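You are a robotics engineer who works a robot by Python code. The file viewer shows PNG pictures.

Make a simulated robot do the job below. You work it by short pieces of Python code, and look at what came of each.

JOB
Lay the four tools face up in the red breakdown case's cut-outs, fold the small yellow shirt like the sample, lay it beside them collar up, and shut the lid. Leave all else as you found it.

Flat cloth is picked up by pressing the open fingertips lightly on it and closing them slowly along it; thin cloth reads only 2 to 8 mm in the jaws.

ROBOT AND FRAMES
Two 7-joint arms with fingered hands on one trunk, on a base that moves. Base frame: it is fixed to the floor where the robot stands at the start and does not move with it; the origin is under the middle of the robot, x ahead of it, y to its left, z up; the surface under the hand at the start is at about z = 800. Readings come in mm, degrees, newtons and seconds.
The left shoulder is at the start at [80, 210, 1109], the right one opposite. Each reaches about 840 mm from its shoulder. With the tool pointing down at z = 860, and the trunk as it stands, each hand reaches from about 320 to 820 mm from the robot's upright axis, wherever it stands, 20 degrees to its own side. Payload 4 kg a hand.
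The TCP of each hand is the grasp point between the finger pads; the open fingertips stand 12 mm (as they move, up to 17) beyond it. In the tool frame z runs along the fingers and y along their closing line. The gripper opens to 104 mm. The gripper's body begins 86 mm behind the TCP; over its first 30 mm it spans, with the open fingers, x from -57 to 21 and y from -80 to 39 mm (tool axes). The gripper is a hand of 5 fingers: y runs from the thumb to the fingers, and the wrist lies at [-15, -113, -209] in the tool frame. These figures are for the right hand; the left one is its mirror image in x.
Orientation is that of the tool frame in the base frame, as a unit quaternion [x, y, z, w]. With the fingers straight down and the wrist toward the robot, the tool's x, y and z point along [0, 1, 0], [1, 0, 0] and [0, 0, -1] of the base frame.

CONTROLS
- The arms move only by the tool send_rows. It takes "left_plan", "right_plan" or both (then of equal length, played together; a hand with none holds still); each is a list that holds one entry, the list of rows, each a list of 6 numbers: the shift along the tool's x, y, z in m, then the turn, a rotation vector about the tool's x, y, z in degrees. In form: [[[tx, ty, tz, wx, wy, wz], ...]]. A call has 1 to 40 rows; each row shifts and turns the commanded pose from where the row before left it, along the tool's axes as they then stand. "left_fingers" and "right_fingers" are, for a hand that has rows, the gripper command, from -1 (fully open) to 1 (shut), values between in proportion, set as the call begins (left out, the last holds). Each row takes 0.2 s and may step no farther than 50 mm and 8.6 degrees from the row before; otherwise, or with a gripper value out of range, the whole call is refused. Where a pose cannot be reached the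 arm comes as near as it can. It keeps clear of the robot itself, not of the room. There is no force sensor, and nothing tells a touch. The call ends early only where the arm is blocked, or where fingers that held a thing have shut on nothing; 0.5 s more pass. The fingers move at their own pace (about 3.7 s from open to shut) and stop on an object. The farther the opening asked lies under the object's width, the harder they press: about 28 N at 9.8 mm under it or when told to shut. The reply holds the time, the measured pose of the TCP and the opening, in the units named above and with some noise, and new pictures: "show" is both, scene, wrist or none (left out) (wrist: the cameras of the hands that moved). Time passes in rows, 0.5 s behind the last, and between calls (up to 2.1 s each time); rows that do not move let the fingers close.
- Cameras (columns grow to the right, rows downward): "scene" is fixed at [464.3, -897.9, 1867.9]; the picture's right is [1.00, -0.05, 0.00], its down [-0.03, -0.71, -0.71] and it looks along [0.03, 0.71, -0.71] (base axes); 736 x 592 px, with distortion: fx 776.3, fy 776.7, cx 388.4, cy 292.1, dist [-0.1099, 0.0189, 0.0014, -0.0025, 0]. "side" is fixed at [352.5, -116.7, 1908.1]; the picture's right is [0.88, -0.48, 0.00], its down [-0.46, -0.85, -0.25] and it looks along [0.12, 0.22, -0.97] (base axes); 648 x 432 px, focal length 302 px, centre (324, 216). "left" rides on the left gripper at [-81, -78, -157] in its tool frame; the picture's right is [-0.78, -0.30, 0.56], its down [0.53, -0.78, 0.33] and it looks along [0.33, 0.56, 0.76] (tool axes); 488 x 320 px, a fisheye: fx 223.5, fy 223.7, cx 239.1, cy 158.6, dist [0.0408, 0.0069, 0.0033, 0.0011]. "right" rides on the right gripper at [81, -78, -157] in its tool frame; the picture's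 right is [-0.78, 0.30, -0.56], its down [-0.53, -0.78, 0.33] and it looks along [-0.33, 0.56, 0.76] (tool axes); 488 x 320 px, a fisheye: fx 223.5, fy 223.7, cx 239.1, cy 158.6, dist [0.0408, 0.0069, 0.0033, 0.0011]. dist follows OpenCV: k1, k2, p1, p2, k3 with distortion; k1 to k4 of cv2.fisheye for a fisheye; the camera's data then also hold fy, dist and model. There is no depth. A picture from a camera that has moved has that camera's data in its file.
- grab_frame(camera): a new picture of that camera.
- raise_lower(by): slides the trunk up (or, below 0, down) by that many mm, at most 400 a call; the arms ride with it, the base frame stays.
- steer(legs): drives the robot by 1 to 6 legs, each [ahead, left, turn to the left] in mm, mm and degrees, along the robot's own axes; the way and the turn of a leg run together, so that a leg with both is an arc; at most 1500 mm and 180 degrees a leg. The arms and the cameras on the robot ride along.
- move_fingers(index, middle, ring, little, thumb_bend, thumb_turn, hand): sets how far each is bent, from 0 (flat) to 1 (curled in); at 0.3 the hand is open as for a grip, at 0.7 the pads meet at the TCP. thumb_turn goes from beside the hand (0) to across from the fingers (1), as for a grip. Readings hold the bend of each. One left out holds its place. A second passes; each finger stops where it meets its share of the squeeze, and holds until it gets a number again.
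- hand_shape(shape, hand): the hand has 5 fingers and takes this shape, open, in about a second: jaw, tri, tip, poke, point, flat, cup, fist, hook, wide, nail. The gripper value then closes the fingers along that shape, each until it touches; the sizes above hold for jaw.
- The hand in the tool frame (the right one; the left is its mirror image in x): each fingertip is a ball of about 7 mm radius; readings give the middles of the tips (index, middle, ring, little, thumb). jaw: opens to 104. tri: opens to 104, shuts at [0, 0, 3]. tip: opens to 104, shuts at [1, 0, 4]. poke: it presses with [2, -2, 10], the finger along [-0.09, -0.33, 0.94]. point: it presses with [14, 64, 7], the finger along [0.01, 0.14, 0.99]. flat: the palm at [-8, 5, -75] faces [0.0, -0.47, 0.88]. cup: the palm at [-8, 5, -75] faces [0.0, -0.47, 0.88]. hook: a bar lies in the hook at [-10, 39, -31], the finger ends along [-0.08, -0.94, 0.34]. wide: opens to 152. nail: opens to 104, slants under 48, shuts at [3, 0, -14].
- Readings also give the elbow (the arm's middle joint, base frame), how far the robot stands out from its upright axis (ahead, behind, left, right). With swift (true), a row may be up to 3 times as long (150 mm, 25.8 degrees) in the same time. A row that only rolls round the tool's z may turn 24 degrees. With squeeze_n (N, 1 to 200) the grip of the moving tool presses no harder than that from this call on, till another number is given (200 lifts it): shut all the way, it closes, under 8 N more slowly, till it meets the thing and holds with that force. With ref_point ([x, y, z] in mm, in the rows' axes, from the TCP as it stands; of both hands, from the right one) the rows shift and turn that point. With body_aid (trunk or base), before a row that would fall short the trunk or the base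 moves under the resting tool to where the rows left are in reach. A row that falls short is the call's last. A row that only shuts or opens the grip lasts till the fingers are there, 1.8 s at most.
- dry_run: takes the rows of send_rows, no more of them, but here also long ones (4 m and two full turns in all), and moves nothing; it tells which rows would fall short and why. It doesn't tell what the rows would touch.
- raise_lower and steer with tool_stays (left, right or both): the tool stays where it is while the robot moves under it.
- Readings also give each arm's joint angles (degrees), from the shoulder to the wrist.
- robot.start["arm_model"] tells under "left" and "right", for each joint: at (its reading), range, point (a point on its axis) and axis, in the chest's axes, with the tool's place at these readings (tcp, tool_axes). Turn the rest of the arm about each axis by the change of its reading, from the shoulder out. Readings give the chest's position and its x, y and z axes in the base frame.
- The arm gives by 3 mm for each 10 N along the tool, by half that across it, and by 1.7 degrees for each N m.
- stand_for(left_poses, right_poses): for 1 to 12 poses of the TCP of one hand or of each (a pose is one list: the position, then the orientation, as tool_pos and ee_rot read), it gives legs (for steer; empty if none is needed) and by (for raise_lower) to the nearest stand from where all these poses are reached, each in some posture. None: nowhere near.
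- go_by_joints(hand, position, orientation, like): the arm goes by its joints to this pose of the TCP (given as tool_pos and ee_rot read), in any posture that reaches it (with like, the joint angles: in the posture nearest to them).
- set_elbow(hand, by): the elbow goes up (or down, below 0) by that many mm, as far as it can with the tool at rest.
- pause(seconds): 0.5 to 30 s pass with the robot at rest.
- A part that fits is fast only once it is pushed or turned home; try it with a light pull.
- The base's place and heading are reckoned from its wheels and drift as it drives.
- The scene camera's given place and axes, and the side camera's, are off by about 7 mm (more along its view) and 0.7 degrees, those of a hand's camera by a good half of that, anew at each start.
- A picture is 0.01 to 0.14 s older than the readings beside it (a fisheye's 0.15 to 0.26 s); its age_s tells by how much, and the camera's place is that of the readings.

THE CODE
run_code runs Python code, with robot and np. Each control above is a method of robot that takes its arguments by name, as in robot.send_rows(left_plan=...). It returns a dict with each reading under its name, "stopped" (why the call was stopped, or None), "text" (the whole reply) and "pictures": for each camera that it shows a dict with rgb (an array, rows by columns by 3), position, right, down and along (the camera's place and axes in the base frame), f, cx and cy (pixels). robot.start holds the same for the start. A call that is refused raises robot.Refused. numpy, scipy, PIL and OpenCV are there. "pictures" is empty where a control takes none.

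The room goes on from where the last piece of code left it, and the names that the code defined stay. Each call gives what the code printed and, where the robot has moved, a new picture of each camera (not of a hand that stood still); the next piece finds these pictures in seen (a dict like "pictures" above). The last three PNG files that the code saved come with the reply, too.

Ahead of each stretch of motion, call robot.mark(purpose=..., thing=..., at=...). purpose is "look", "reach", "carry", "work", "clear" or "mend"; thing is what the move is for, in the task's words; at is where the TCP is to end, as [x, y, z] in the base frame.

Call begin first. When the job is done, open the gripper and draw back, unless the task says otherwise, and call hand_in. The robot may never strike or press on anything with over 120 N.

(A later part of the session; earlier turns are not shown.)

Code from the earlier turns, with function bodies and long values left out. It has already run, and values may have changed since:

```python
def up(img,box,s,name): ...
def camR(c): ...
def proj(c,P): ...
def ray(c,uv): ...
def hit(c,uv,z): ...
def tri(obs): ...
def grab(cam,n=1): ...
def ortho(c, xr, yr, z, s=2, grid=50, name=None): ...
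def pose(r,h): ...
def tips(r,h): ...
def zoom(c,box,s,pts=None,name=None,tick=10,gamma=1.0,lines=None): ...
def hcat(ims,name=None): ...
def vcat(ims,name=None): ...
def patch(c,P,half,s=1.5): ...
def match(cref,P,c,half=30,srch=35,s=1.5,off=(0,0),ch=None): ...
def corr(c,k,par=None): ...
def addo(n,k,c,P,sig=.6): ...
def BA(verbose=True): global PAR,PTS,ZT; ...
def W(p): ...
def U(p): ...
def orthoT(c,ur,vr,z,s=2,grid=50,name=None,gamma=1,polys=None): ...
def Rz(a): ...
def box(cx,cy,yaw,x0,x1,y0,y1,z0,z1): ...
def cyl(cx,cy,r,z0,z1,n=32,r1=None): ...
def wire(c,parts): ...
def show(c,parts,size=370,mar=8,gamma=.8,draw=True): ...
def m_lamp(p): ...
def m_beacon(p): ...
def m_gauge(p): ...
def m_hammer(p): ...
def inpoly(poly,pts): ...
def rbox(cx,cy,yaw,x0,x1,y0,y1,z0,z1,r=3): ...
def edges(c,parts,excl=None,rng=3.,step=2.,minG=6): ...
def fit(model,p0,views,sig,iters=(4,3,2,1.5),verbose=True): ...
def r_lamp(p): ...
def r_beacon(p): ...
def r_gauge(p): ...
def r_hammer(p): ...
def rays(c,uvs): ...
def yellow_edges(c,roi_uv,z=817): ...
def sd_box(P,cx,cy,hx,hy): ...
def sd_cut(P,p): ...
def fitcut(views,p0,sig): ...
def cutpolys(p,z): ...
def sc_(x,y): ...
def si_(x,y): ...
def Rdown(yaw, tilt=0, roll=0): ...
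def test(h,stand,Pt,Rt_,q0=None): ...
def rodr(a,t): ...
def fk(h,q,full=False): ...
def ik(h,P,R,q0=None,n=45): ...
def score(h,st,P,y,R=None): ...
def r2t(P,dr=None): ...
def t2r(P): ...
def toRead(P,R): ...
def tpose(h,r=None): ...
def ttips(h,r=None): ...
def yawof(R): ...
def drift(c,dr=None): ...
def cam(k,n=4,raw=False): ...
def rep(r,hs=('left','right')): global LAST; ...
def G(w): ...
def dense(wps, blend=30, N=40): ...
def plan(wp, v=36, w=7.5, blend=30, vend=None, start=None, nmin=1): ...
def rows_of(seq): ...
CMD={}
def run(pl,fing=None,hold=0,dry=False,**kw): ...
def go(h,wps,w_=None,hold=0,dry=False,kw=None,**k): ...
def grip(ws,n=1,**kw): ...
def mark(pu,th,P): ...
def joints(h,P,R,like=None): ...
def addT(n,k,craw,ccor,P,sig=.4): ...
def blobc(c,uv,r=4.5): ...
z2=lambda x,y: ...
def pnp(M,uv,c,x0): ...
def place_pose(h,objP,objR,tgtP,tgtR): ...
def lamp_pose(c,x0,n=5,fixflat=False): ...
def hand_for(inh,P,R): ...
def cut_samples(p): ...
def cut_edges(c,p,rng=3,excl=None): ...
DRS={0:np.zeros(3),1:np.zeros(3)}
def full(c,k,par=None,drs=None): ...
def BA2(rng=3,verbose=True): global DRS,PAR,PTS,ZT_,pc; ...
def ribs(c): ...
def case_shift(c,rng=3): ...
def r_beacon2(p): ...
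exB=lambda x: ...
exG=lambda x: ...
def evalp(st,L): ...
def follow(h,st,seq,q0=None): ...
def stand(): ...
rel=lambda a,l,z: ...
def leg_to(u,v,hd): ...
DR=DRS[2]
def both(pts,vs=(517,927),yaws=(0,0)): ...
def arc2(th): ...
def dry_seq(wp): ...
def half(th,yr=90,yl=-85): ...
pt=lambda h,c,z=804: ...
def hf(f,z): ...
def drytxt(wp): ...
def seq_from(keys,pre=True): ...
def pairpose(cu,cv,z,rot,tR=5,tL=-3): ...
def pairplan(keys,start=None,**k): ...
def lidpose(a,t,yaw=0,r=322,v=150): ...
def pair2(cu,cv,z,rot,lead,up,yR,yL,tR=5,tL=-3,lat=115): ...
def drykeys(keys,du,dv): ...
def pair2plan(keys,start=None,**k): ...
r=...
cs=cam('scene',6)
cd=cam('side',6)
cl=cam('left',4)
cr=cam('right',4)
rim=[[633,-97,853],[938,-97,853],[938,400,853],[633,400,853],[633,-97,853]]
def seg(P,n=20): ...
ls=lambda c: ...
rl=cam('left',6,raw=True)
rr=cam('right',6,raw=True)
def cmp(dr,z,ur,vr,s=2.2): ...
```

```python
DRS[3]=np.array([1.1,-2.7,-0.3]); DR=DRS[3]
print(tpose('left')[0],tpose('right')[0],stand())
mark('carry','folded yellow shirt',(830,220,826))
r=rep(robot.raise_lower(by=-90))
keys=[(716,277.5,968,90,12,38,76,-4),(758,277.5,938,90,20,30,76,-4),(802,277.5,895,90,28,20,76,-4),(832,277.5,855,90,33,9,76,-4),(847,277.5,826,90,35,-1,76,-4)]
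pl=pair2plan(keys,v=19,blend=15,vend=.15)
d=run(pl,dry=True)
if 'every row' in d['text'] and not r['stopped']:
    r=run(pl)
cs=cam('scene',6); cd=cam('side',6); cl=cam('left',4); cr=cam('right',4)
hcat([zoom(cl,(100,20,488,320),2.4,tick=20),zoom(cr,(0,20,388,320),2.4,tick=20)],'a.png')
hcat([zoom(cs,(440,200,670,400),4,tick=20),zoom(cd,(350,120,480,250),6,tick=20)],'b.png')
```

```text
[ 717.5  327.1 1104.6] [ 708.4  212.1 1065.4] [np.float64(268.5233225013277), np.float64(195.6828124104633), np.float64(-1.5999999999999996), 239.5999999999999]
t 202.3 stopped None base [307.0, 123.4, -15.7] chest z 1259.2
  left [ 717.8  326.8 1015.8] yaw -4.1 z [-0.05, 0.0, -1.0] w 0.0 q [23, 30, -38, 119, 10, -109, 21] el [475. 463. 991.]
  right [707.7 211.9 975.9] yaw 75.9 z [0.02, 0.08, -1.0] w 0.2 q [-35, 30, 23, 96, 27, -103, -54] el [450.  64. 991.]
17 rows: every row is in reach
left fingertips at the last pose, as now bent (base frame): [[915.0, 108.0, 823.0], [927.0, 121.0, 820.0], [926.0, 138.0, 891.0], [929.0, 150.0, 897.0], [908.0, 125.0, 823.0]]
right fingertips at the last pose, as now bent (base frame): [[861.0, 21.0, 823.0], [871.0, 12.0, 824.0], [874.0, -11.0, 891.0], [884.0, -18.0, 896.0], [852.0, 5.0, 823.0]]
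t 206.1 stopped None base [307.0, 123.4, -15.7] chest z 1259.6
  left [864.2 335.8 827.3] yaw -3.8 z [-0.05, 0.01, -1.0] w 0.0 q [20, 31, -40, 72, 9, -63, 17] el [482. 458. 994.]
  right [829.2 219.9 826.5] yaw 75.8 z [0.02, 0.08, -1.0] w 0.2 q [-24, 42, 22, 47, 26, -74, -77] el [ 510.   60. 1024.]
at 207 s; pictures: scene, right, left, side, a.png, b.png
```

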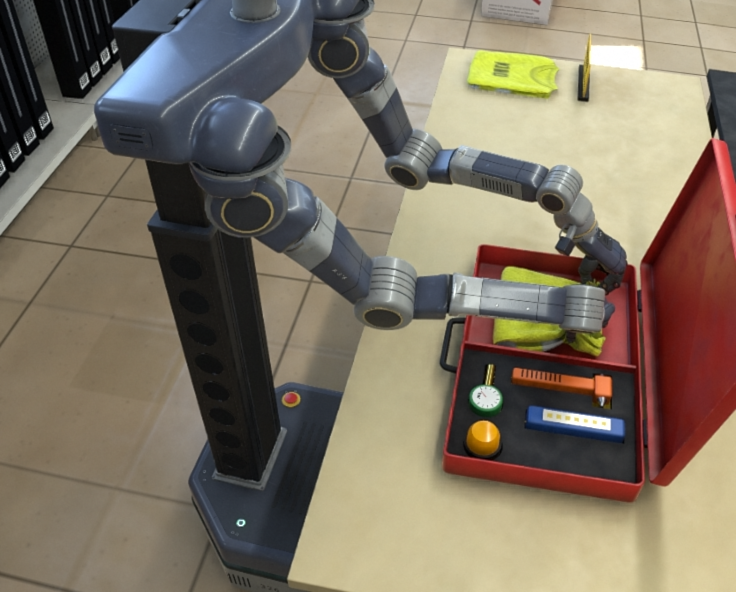

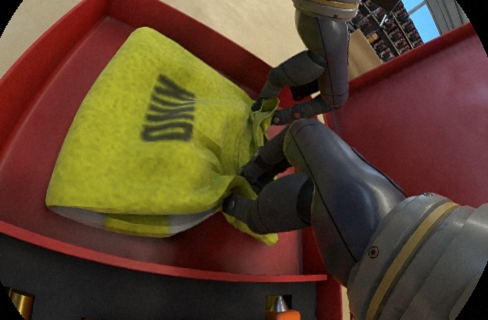

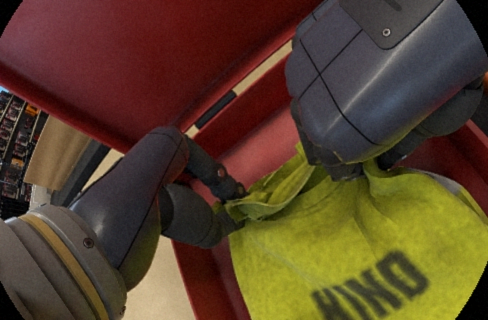

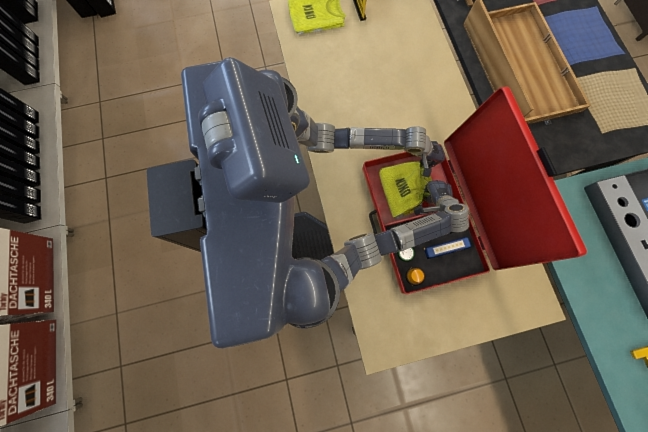

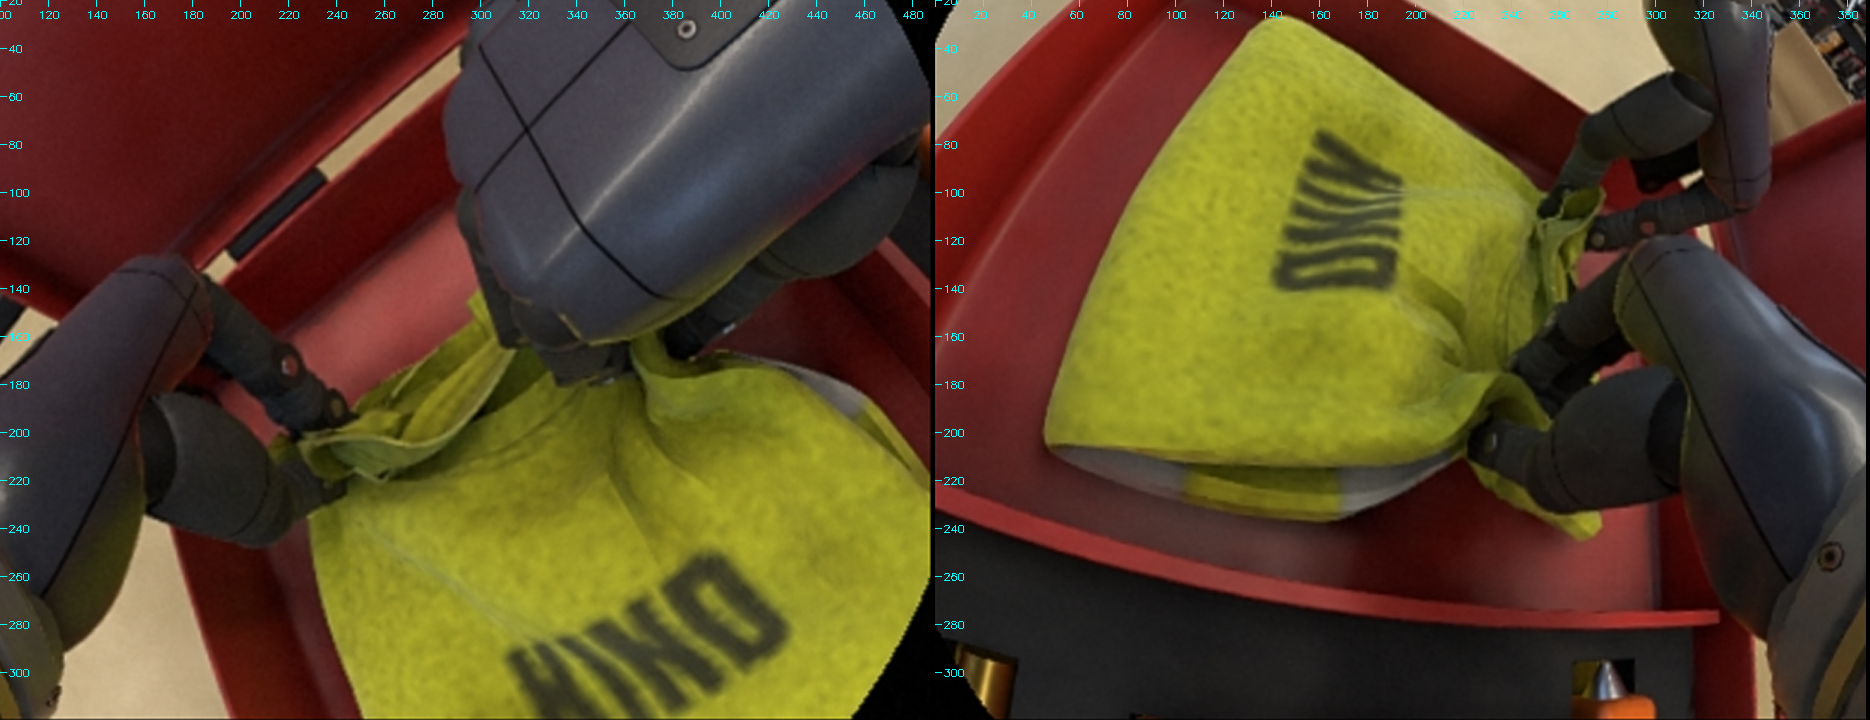

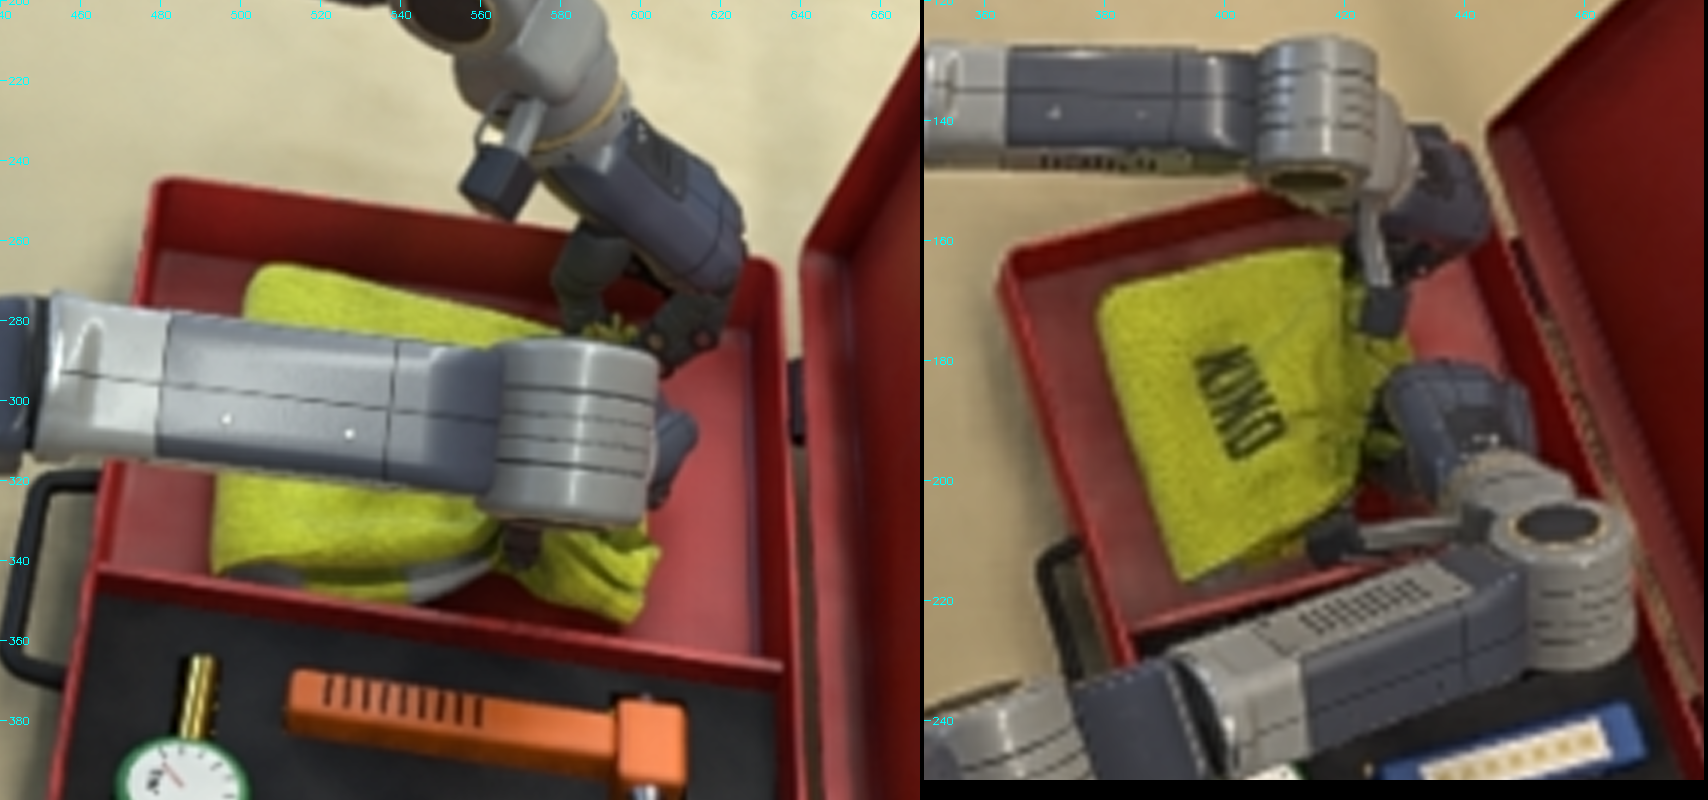

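```python
hcat([orthoT(c,(620,950),(130,420),z,2.1,20) for c,z in ((cd,822),(cr,820),(cl,822))],'a.png')
print(ttips('left').round(1)); print(ttips('right').round(1))
```

```text
[[861.7 328.3 824. ]
 [869.2 343.6 822.6]
 [864.5 360.5 892.5]
 [865.5 372.5 897.5]
 [850.5 342.4 824.8]]
[[829.9 231.3 823.7]
 [841.3 224.5 824.9]
 [850.5 203.6 892.4]
 [861.7 199.3 896.5]
 [826.  213.8 823.4]]
at 207 s; pictures: a.png
```

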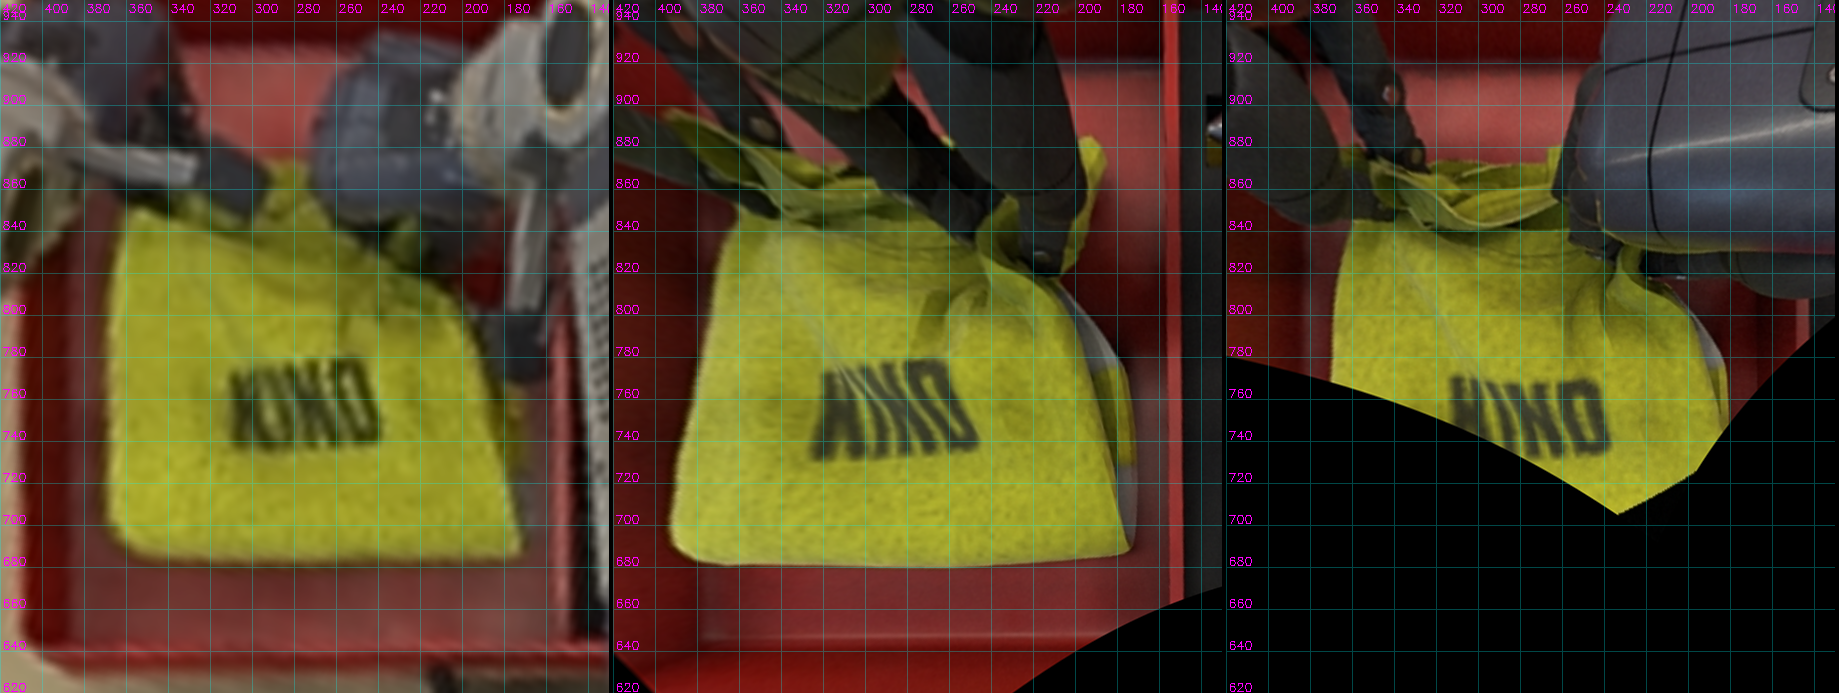

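```python
mark('clear','folded yellow shirt',(826,215,895))
L=[CMD['left']]; Rr=[CMD['right']]
pL,RL=CMD['left']; pR,RR=CMD['right']
for i in range(1,7):
    f=i/6
    L.append((np.array([pL[0]+13*f,pL[1]+1*f,pL[2]+(820-pL[2])*min(1,i/2)]),RL))
    Rr.append((np.array([pR[0]-1*f,pR[1]-14*f,pR[2]+(821-pR[2])*min(1,i/2)]),RR))
up=plan({'left':[(L[-1][0]+[0,0,30],RL),((862,335,895),RL)],'right':[(Rr[-1][0]+[0,0,30],RR),((826,208,895),RR)]},start={'left':L[-1],'right':Rr[-1]},v=22)
pl={'left':L+[L[-1]]+up['left'][1:],'right':Rr+[Rr[-1]]+up['right'][1:]}
d=run(pl,dry=True)
if 'every row' in d['text']:
    r=run(pl,{'left':G(32),'right':G(32)})
cs=cam('scene',6); cd=cam('side',6); cl=cam('left',4); cr=cam('right',4)
hcat([zoom(cl,(180,80,488,320),3,tick=20),zoom(cr,(40,40,330,300),3,tick=20)],'a.png')
hcat([zoom(cs,(440,200,670,400),4,tick=20),zoom(cd,(350,120,480,250),6,tick=20)],'b.png')
```

```text
13 rows: every row is in reach
left fingertips at the last pose, as now bent (base frame): [[912.0, 108.0, 892.0], [924.0, 121.0, 890.0], [924.0, 139.0, 960.0], [927.0, 150.0, 966.0], [905.0, 125.0, 893.0]]
right fingertips at the last pose, as now bent (base frame): [[854.0, 10.0, 892.0], [864.0, 1.0, 892.0], [868.0, -22.0, 960.0], [878.0, -29.0, 965.0], [846.0, -5.0, 891.0]]
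t 209.5 stopped None base [307.0, 123.4, -15.7] chest z 1259.4
  left [862.3 336.1 895. ] yaw -3.8 z [-0.05, 0.01, -1.0] w 33.5 q [20, 34, -38, 80, 11, -75, 17] el [ 497.  463. 1003.]
  right [826.4 208.4 895. ] yaw 75.8 z [0.02, 0.08, -1.0] w 32.2 q [-25, 43, 23, 59, 24, -85, -71] el [ 513.   65. 1028.]
at 210 s; pictures: scene, right, left, side, a.png, b.png
```

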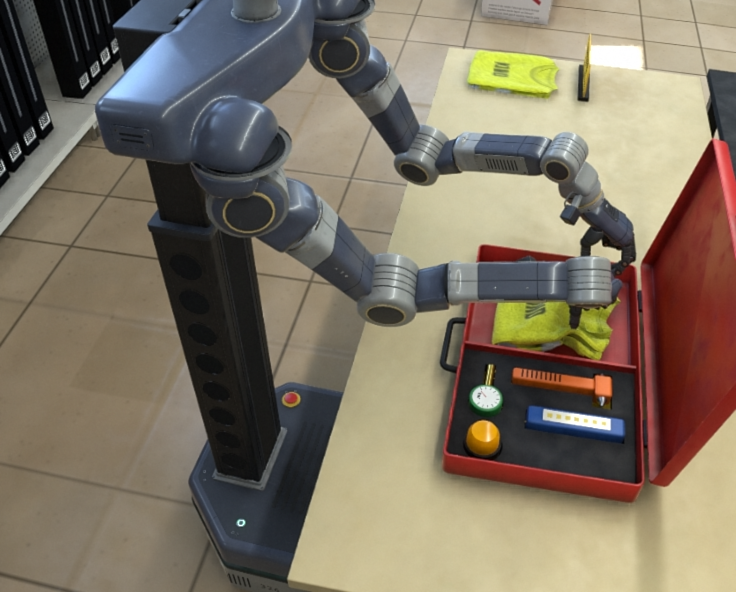

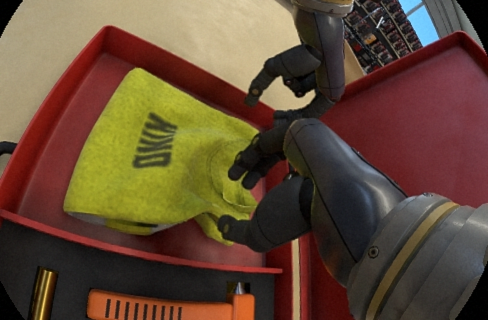

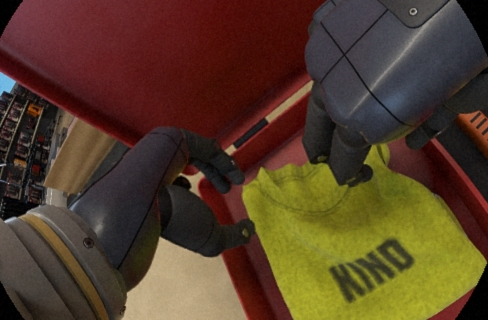

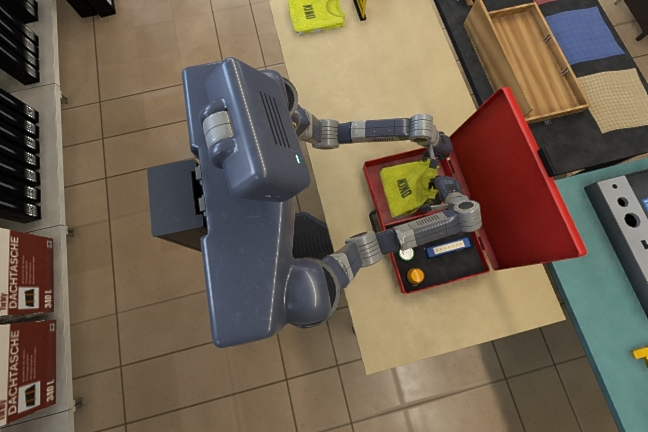

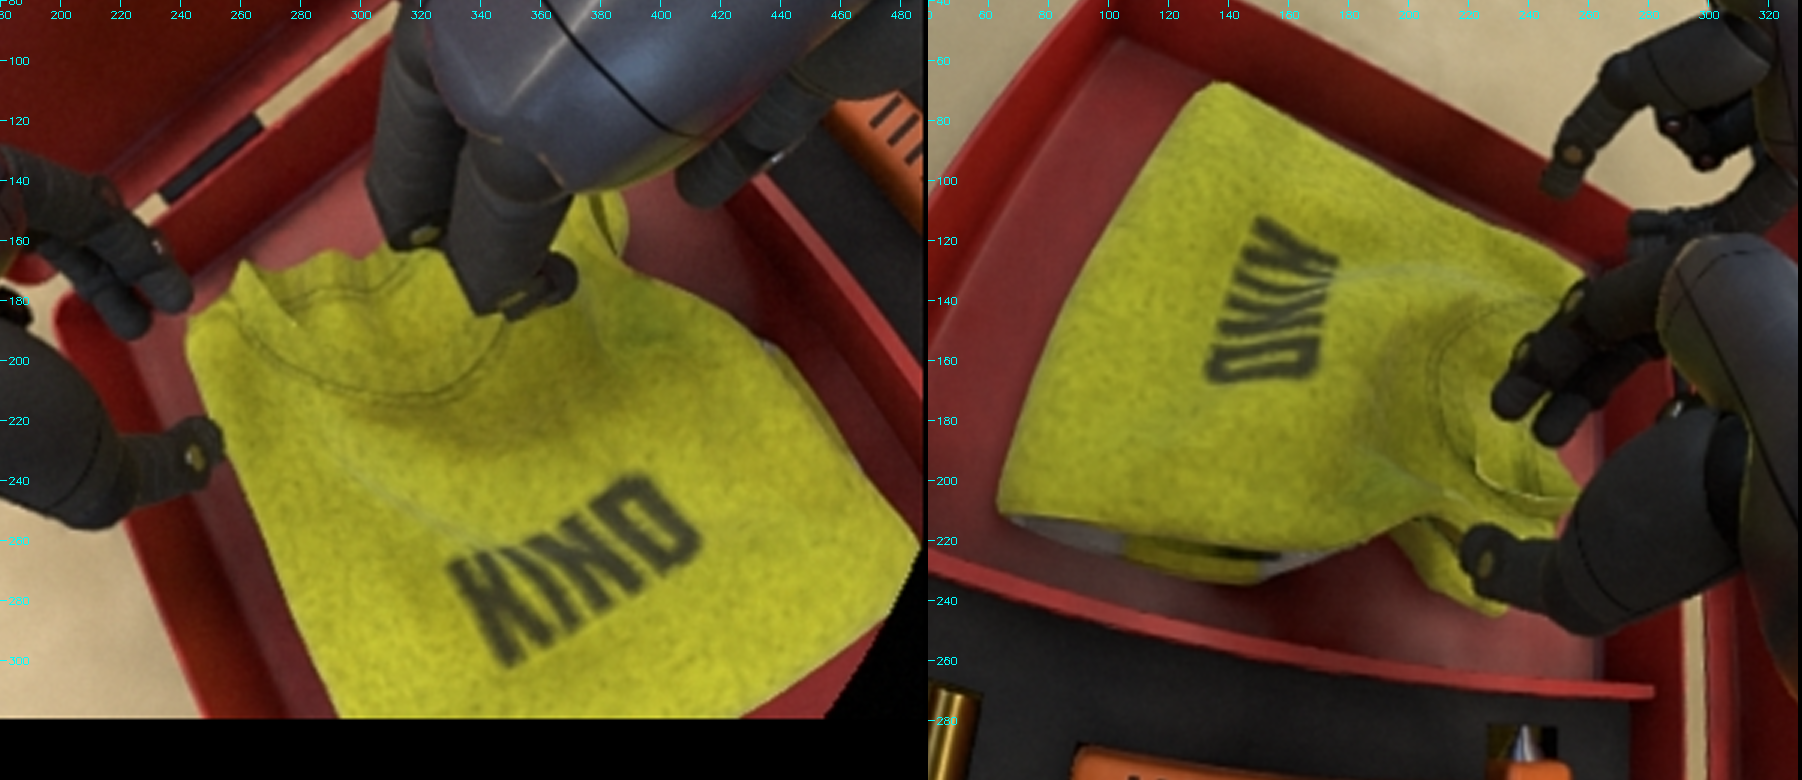

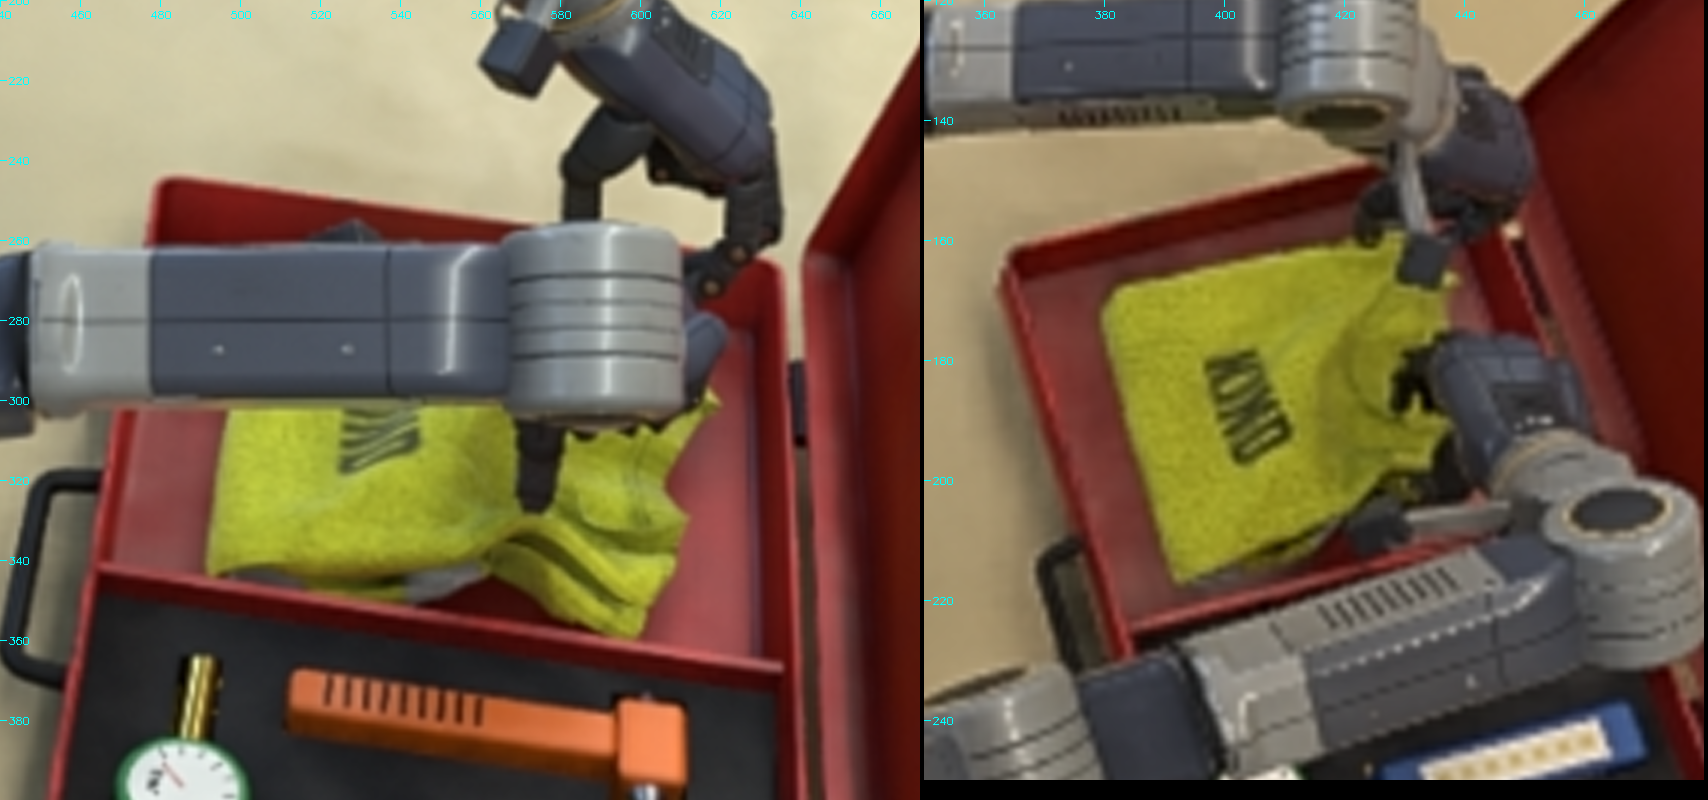

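```python
hcat([orthoT(c,(660,940),(140,400),z,2.3,20) for c,z in ((cd,822),(cr,822),(cl,822))],'a.png')
hcat([zoom(cs,(530,290,630,370),9,tick=10),zoom(cr,(150,170,260,260),8,tick=10)],'b.png')
for nm,obs in [('arch apex top edge',[(cs,(572,331.5)),(cr,(206,211))]),('arch bottom',[(cs,(563,338)),(cr,(195,218))]),('hem corner',[(cs,(599,358)),(cr,(229,245))]),('fold corner',[(cs,(492.5,342.5)),(cr,(64,210)),(cd,(392.5,217))])]:
    o=tri(obs); print(nm,U(o[0]),o[1])
```

```text
arch apex top edge [823.9 208.  842.4] [0.8 0.8]
arch bottom [812.1 197.7 835.8] [2.5 2.5]
hem corner [878.6 183.7 808.5] [2. 2.]
fold corner [686.3 173.6 819.1] [0.6 0.8 1. ]
at 210 s; pictures: a.png, b.png
```

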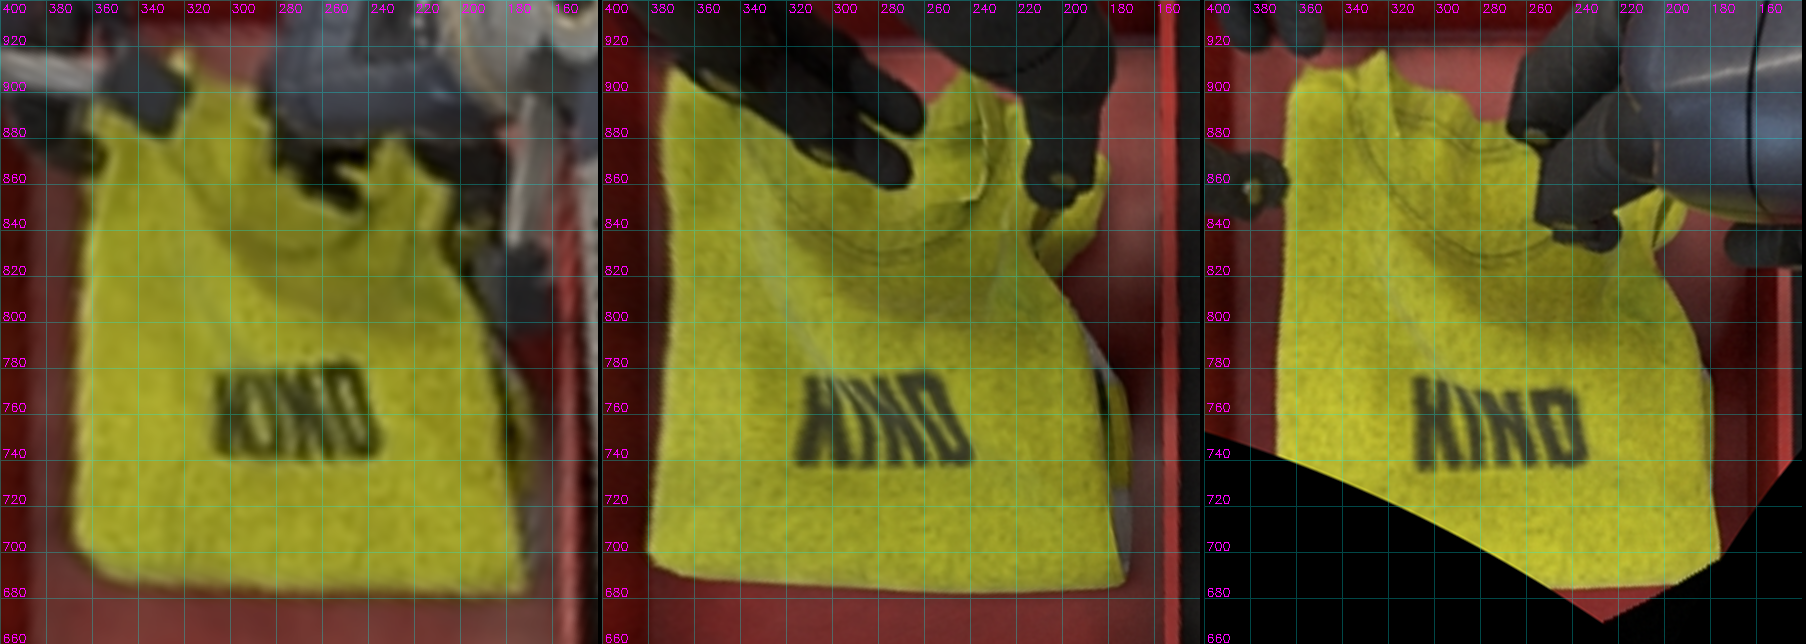

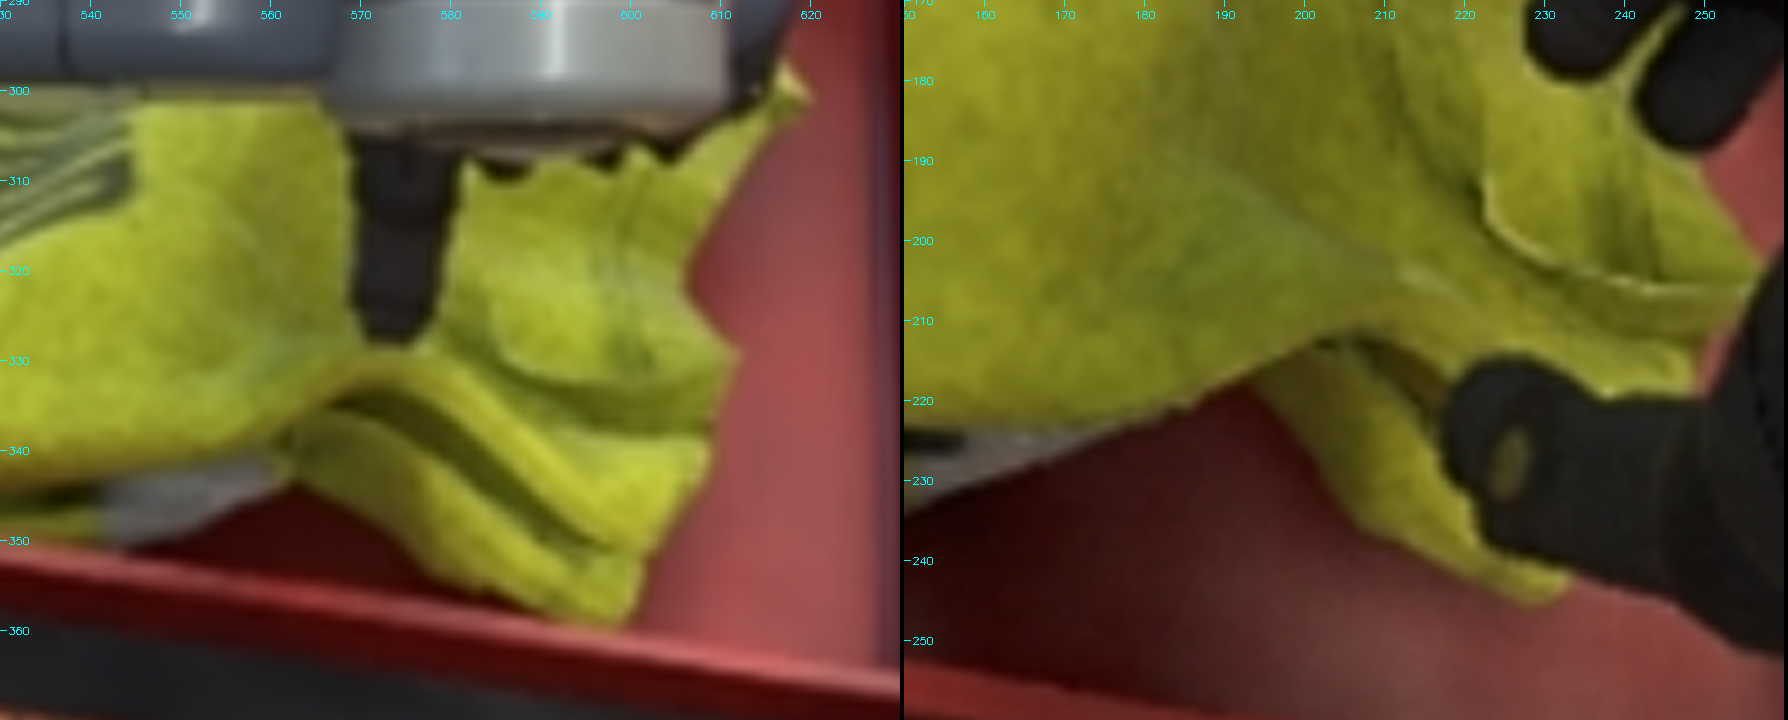

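```python
RR=Rdown(76,1)
mark('work','folded yellow shirt',(838,199,823))
a=plan({'right':[((819,220,862),RR)]},start=CMD,v=10,nmin=5)
b=plan({'right':[((822,216,848),RR),((829,204,828),RR),((838,198,822),RR)]},start={'right':a['right'][-1]},v=9,blend=6)
c=plan({'right':[((842,198,835),RR),((838,195,905),RR)]},start={'right':b['right'][-1]},v=25,blend=8)
pl={'right':a['right']+b['right'][1:]+[b['right'][-1]]+c['right'][1:]}
d=run(pl,dry=True)
if 'every row' in d['text']:
    r=run(pl,{'right':G(8)})
cs=cam('scene',6); cd=cam('side',6); cl=cam('left',4); cr=cam('right',4)
hcat([zoom(cl,(180,80,488,320),3,tick=20),zoom(cr,(40,40,330,300),3,tick=20)],'a.png')
hcat([zoom(cs,(460,240,650,390),5,tick=20),zoom(cd,(350,120,480,250),6,tick=20)],'b.png')
```

```text
21 rows: every row is in reach
right fingertips at the last pose, as now bent (base frame): [[862.0, 9.0, 901.0], [877.0, 1.0, 901.0], [878.0, -35.0, 961.0], [887.0, -41.0, 967.0], [848.0, -37.0, 902.0]]
t 214.6 stopped None base [307.0, 123.4, -15.7] chest z 1259.4
  right [838.6 195.3 904.8] yaw 76.3 z [0.01, 0.01, -1.0] w 7.5 q [-22, 47, 19, 55, 22, -87, -70] el [ 531.   61. 1041.]
at 215 s; pictures: scene, right, side, a.png, b.png
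```

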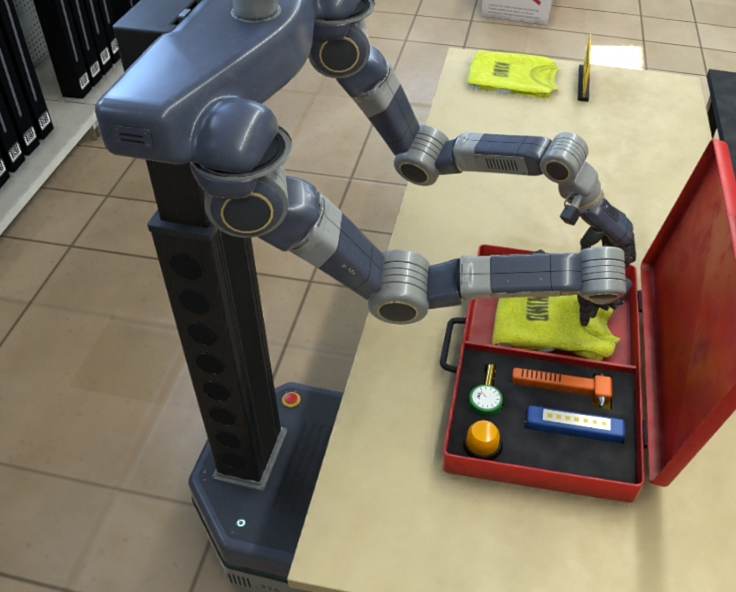

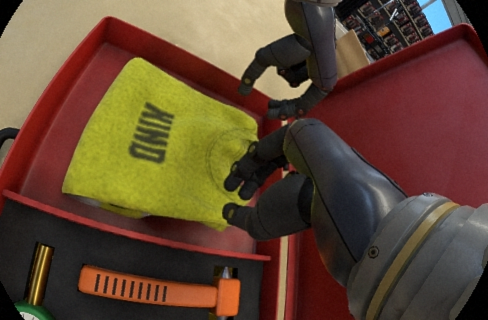

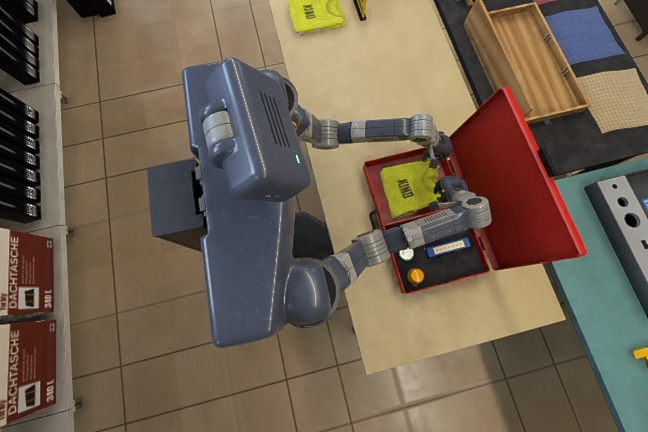

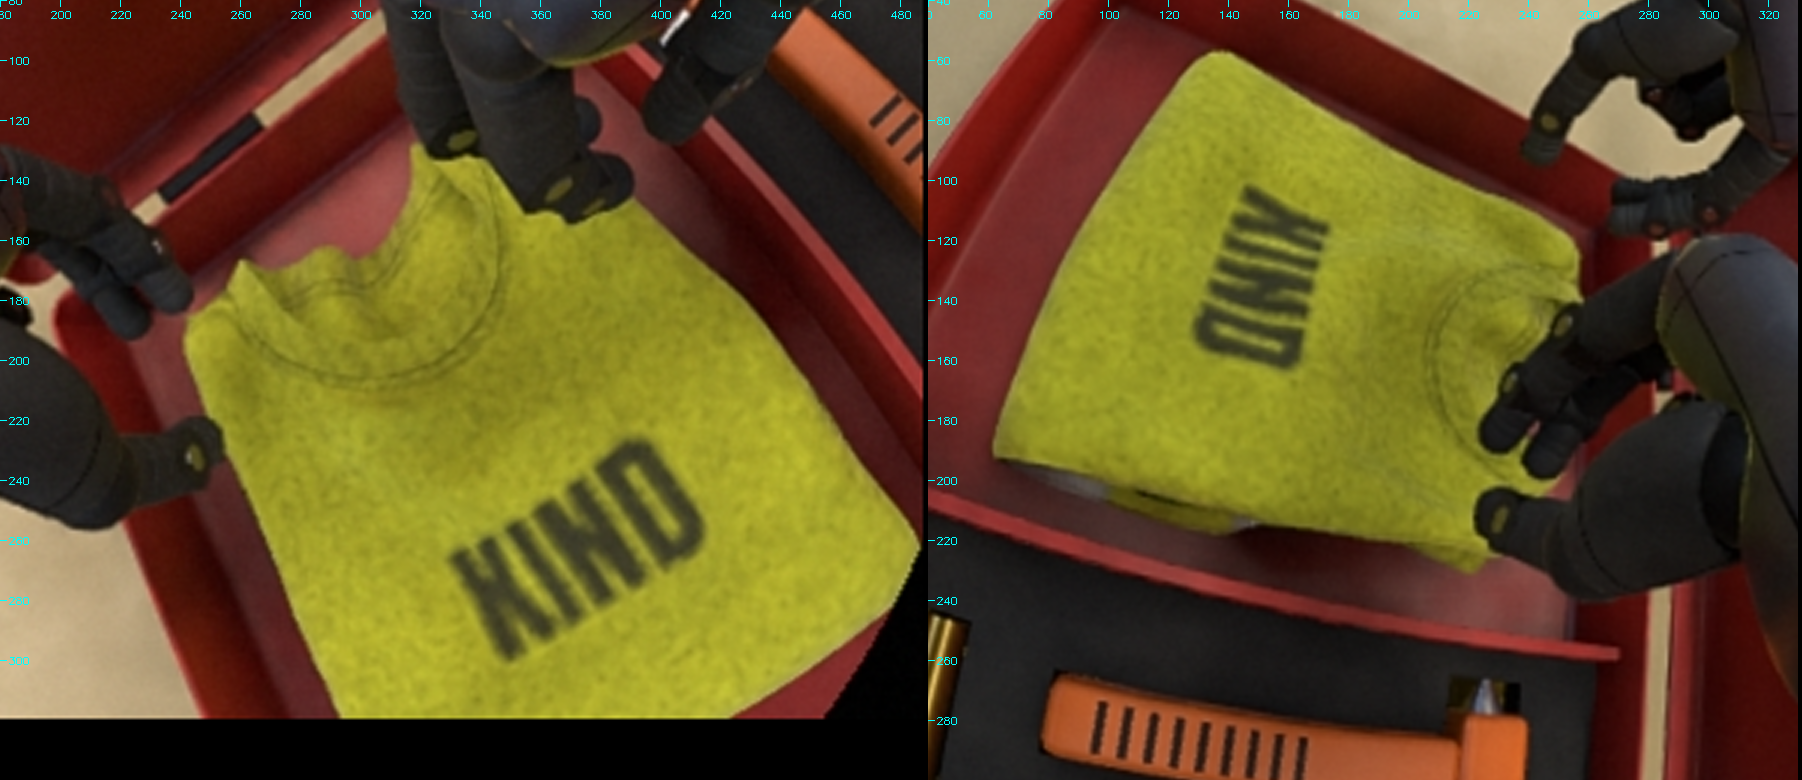

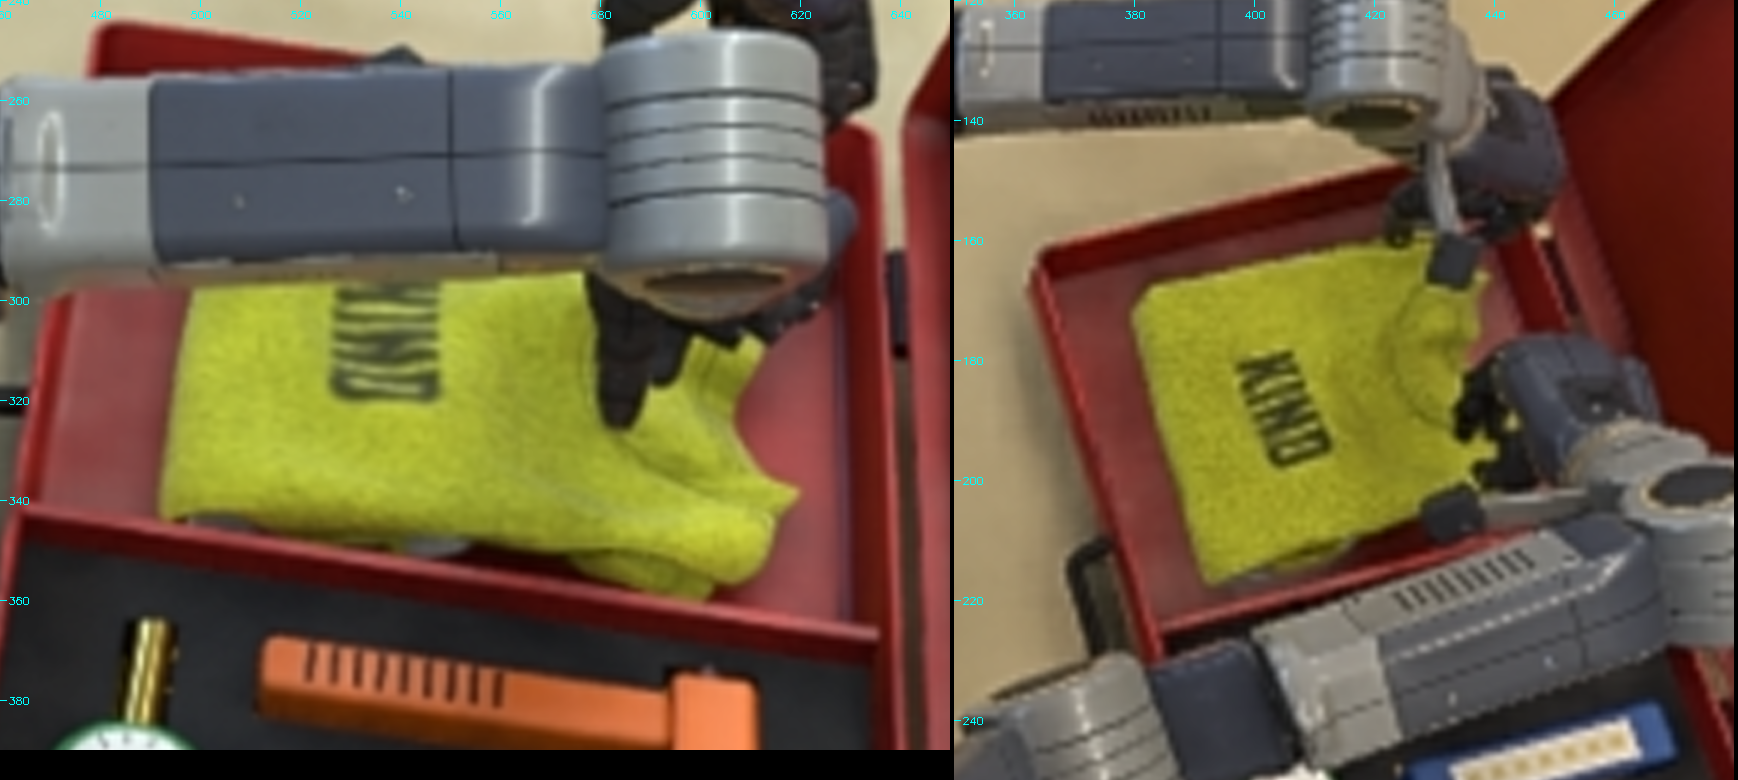

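```python
cs=cam('scene',10); cd=cam('side',12)
hcat([orthoT(cd,(660,940),(140,400),822,2,20),orthoT(cl,(660,940),(140,400),822,2,20),orthoT(cs,(500,780),(1020,1280),820,2,20)],'a.png')
lid=[[1002,-97,1156],[1002,396,1156],[1024,396,1153],[1024,-97,1153],[1002,-97,1156]]
hcat([zoom(cd,(480,70,610,280),4.5,tick=20,gamma=.7),zoom(cd,(520,140,570,200),15,tick=10,gamma=.6,pts=proj(cd,W(np.array([[1020,150,1170.]]))))],'b.png')
zoom(cs,(620,120,736,520),2.6,tick=20,name='c.png',gamma=.7)
```

```text
at 215 s; pictures: a.png, b.png, c.png
```

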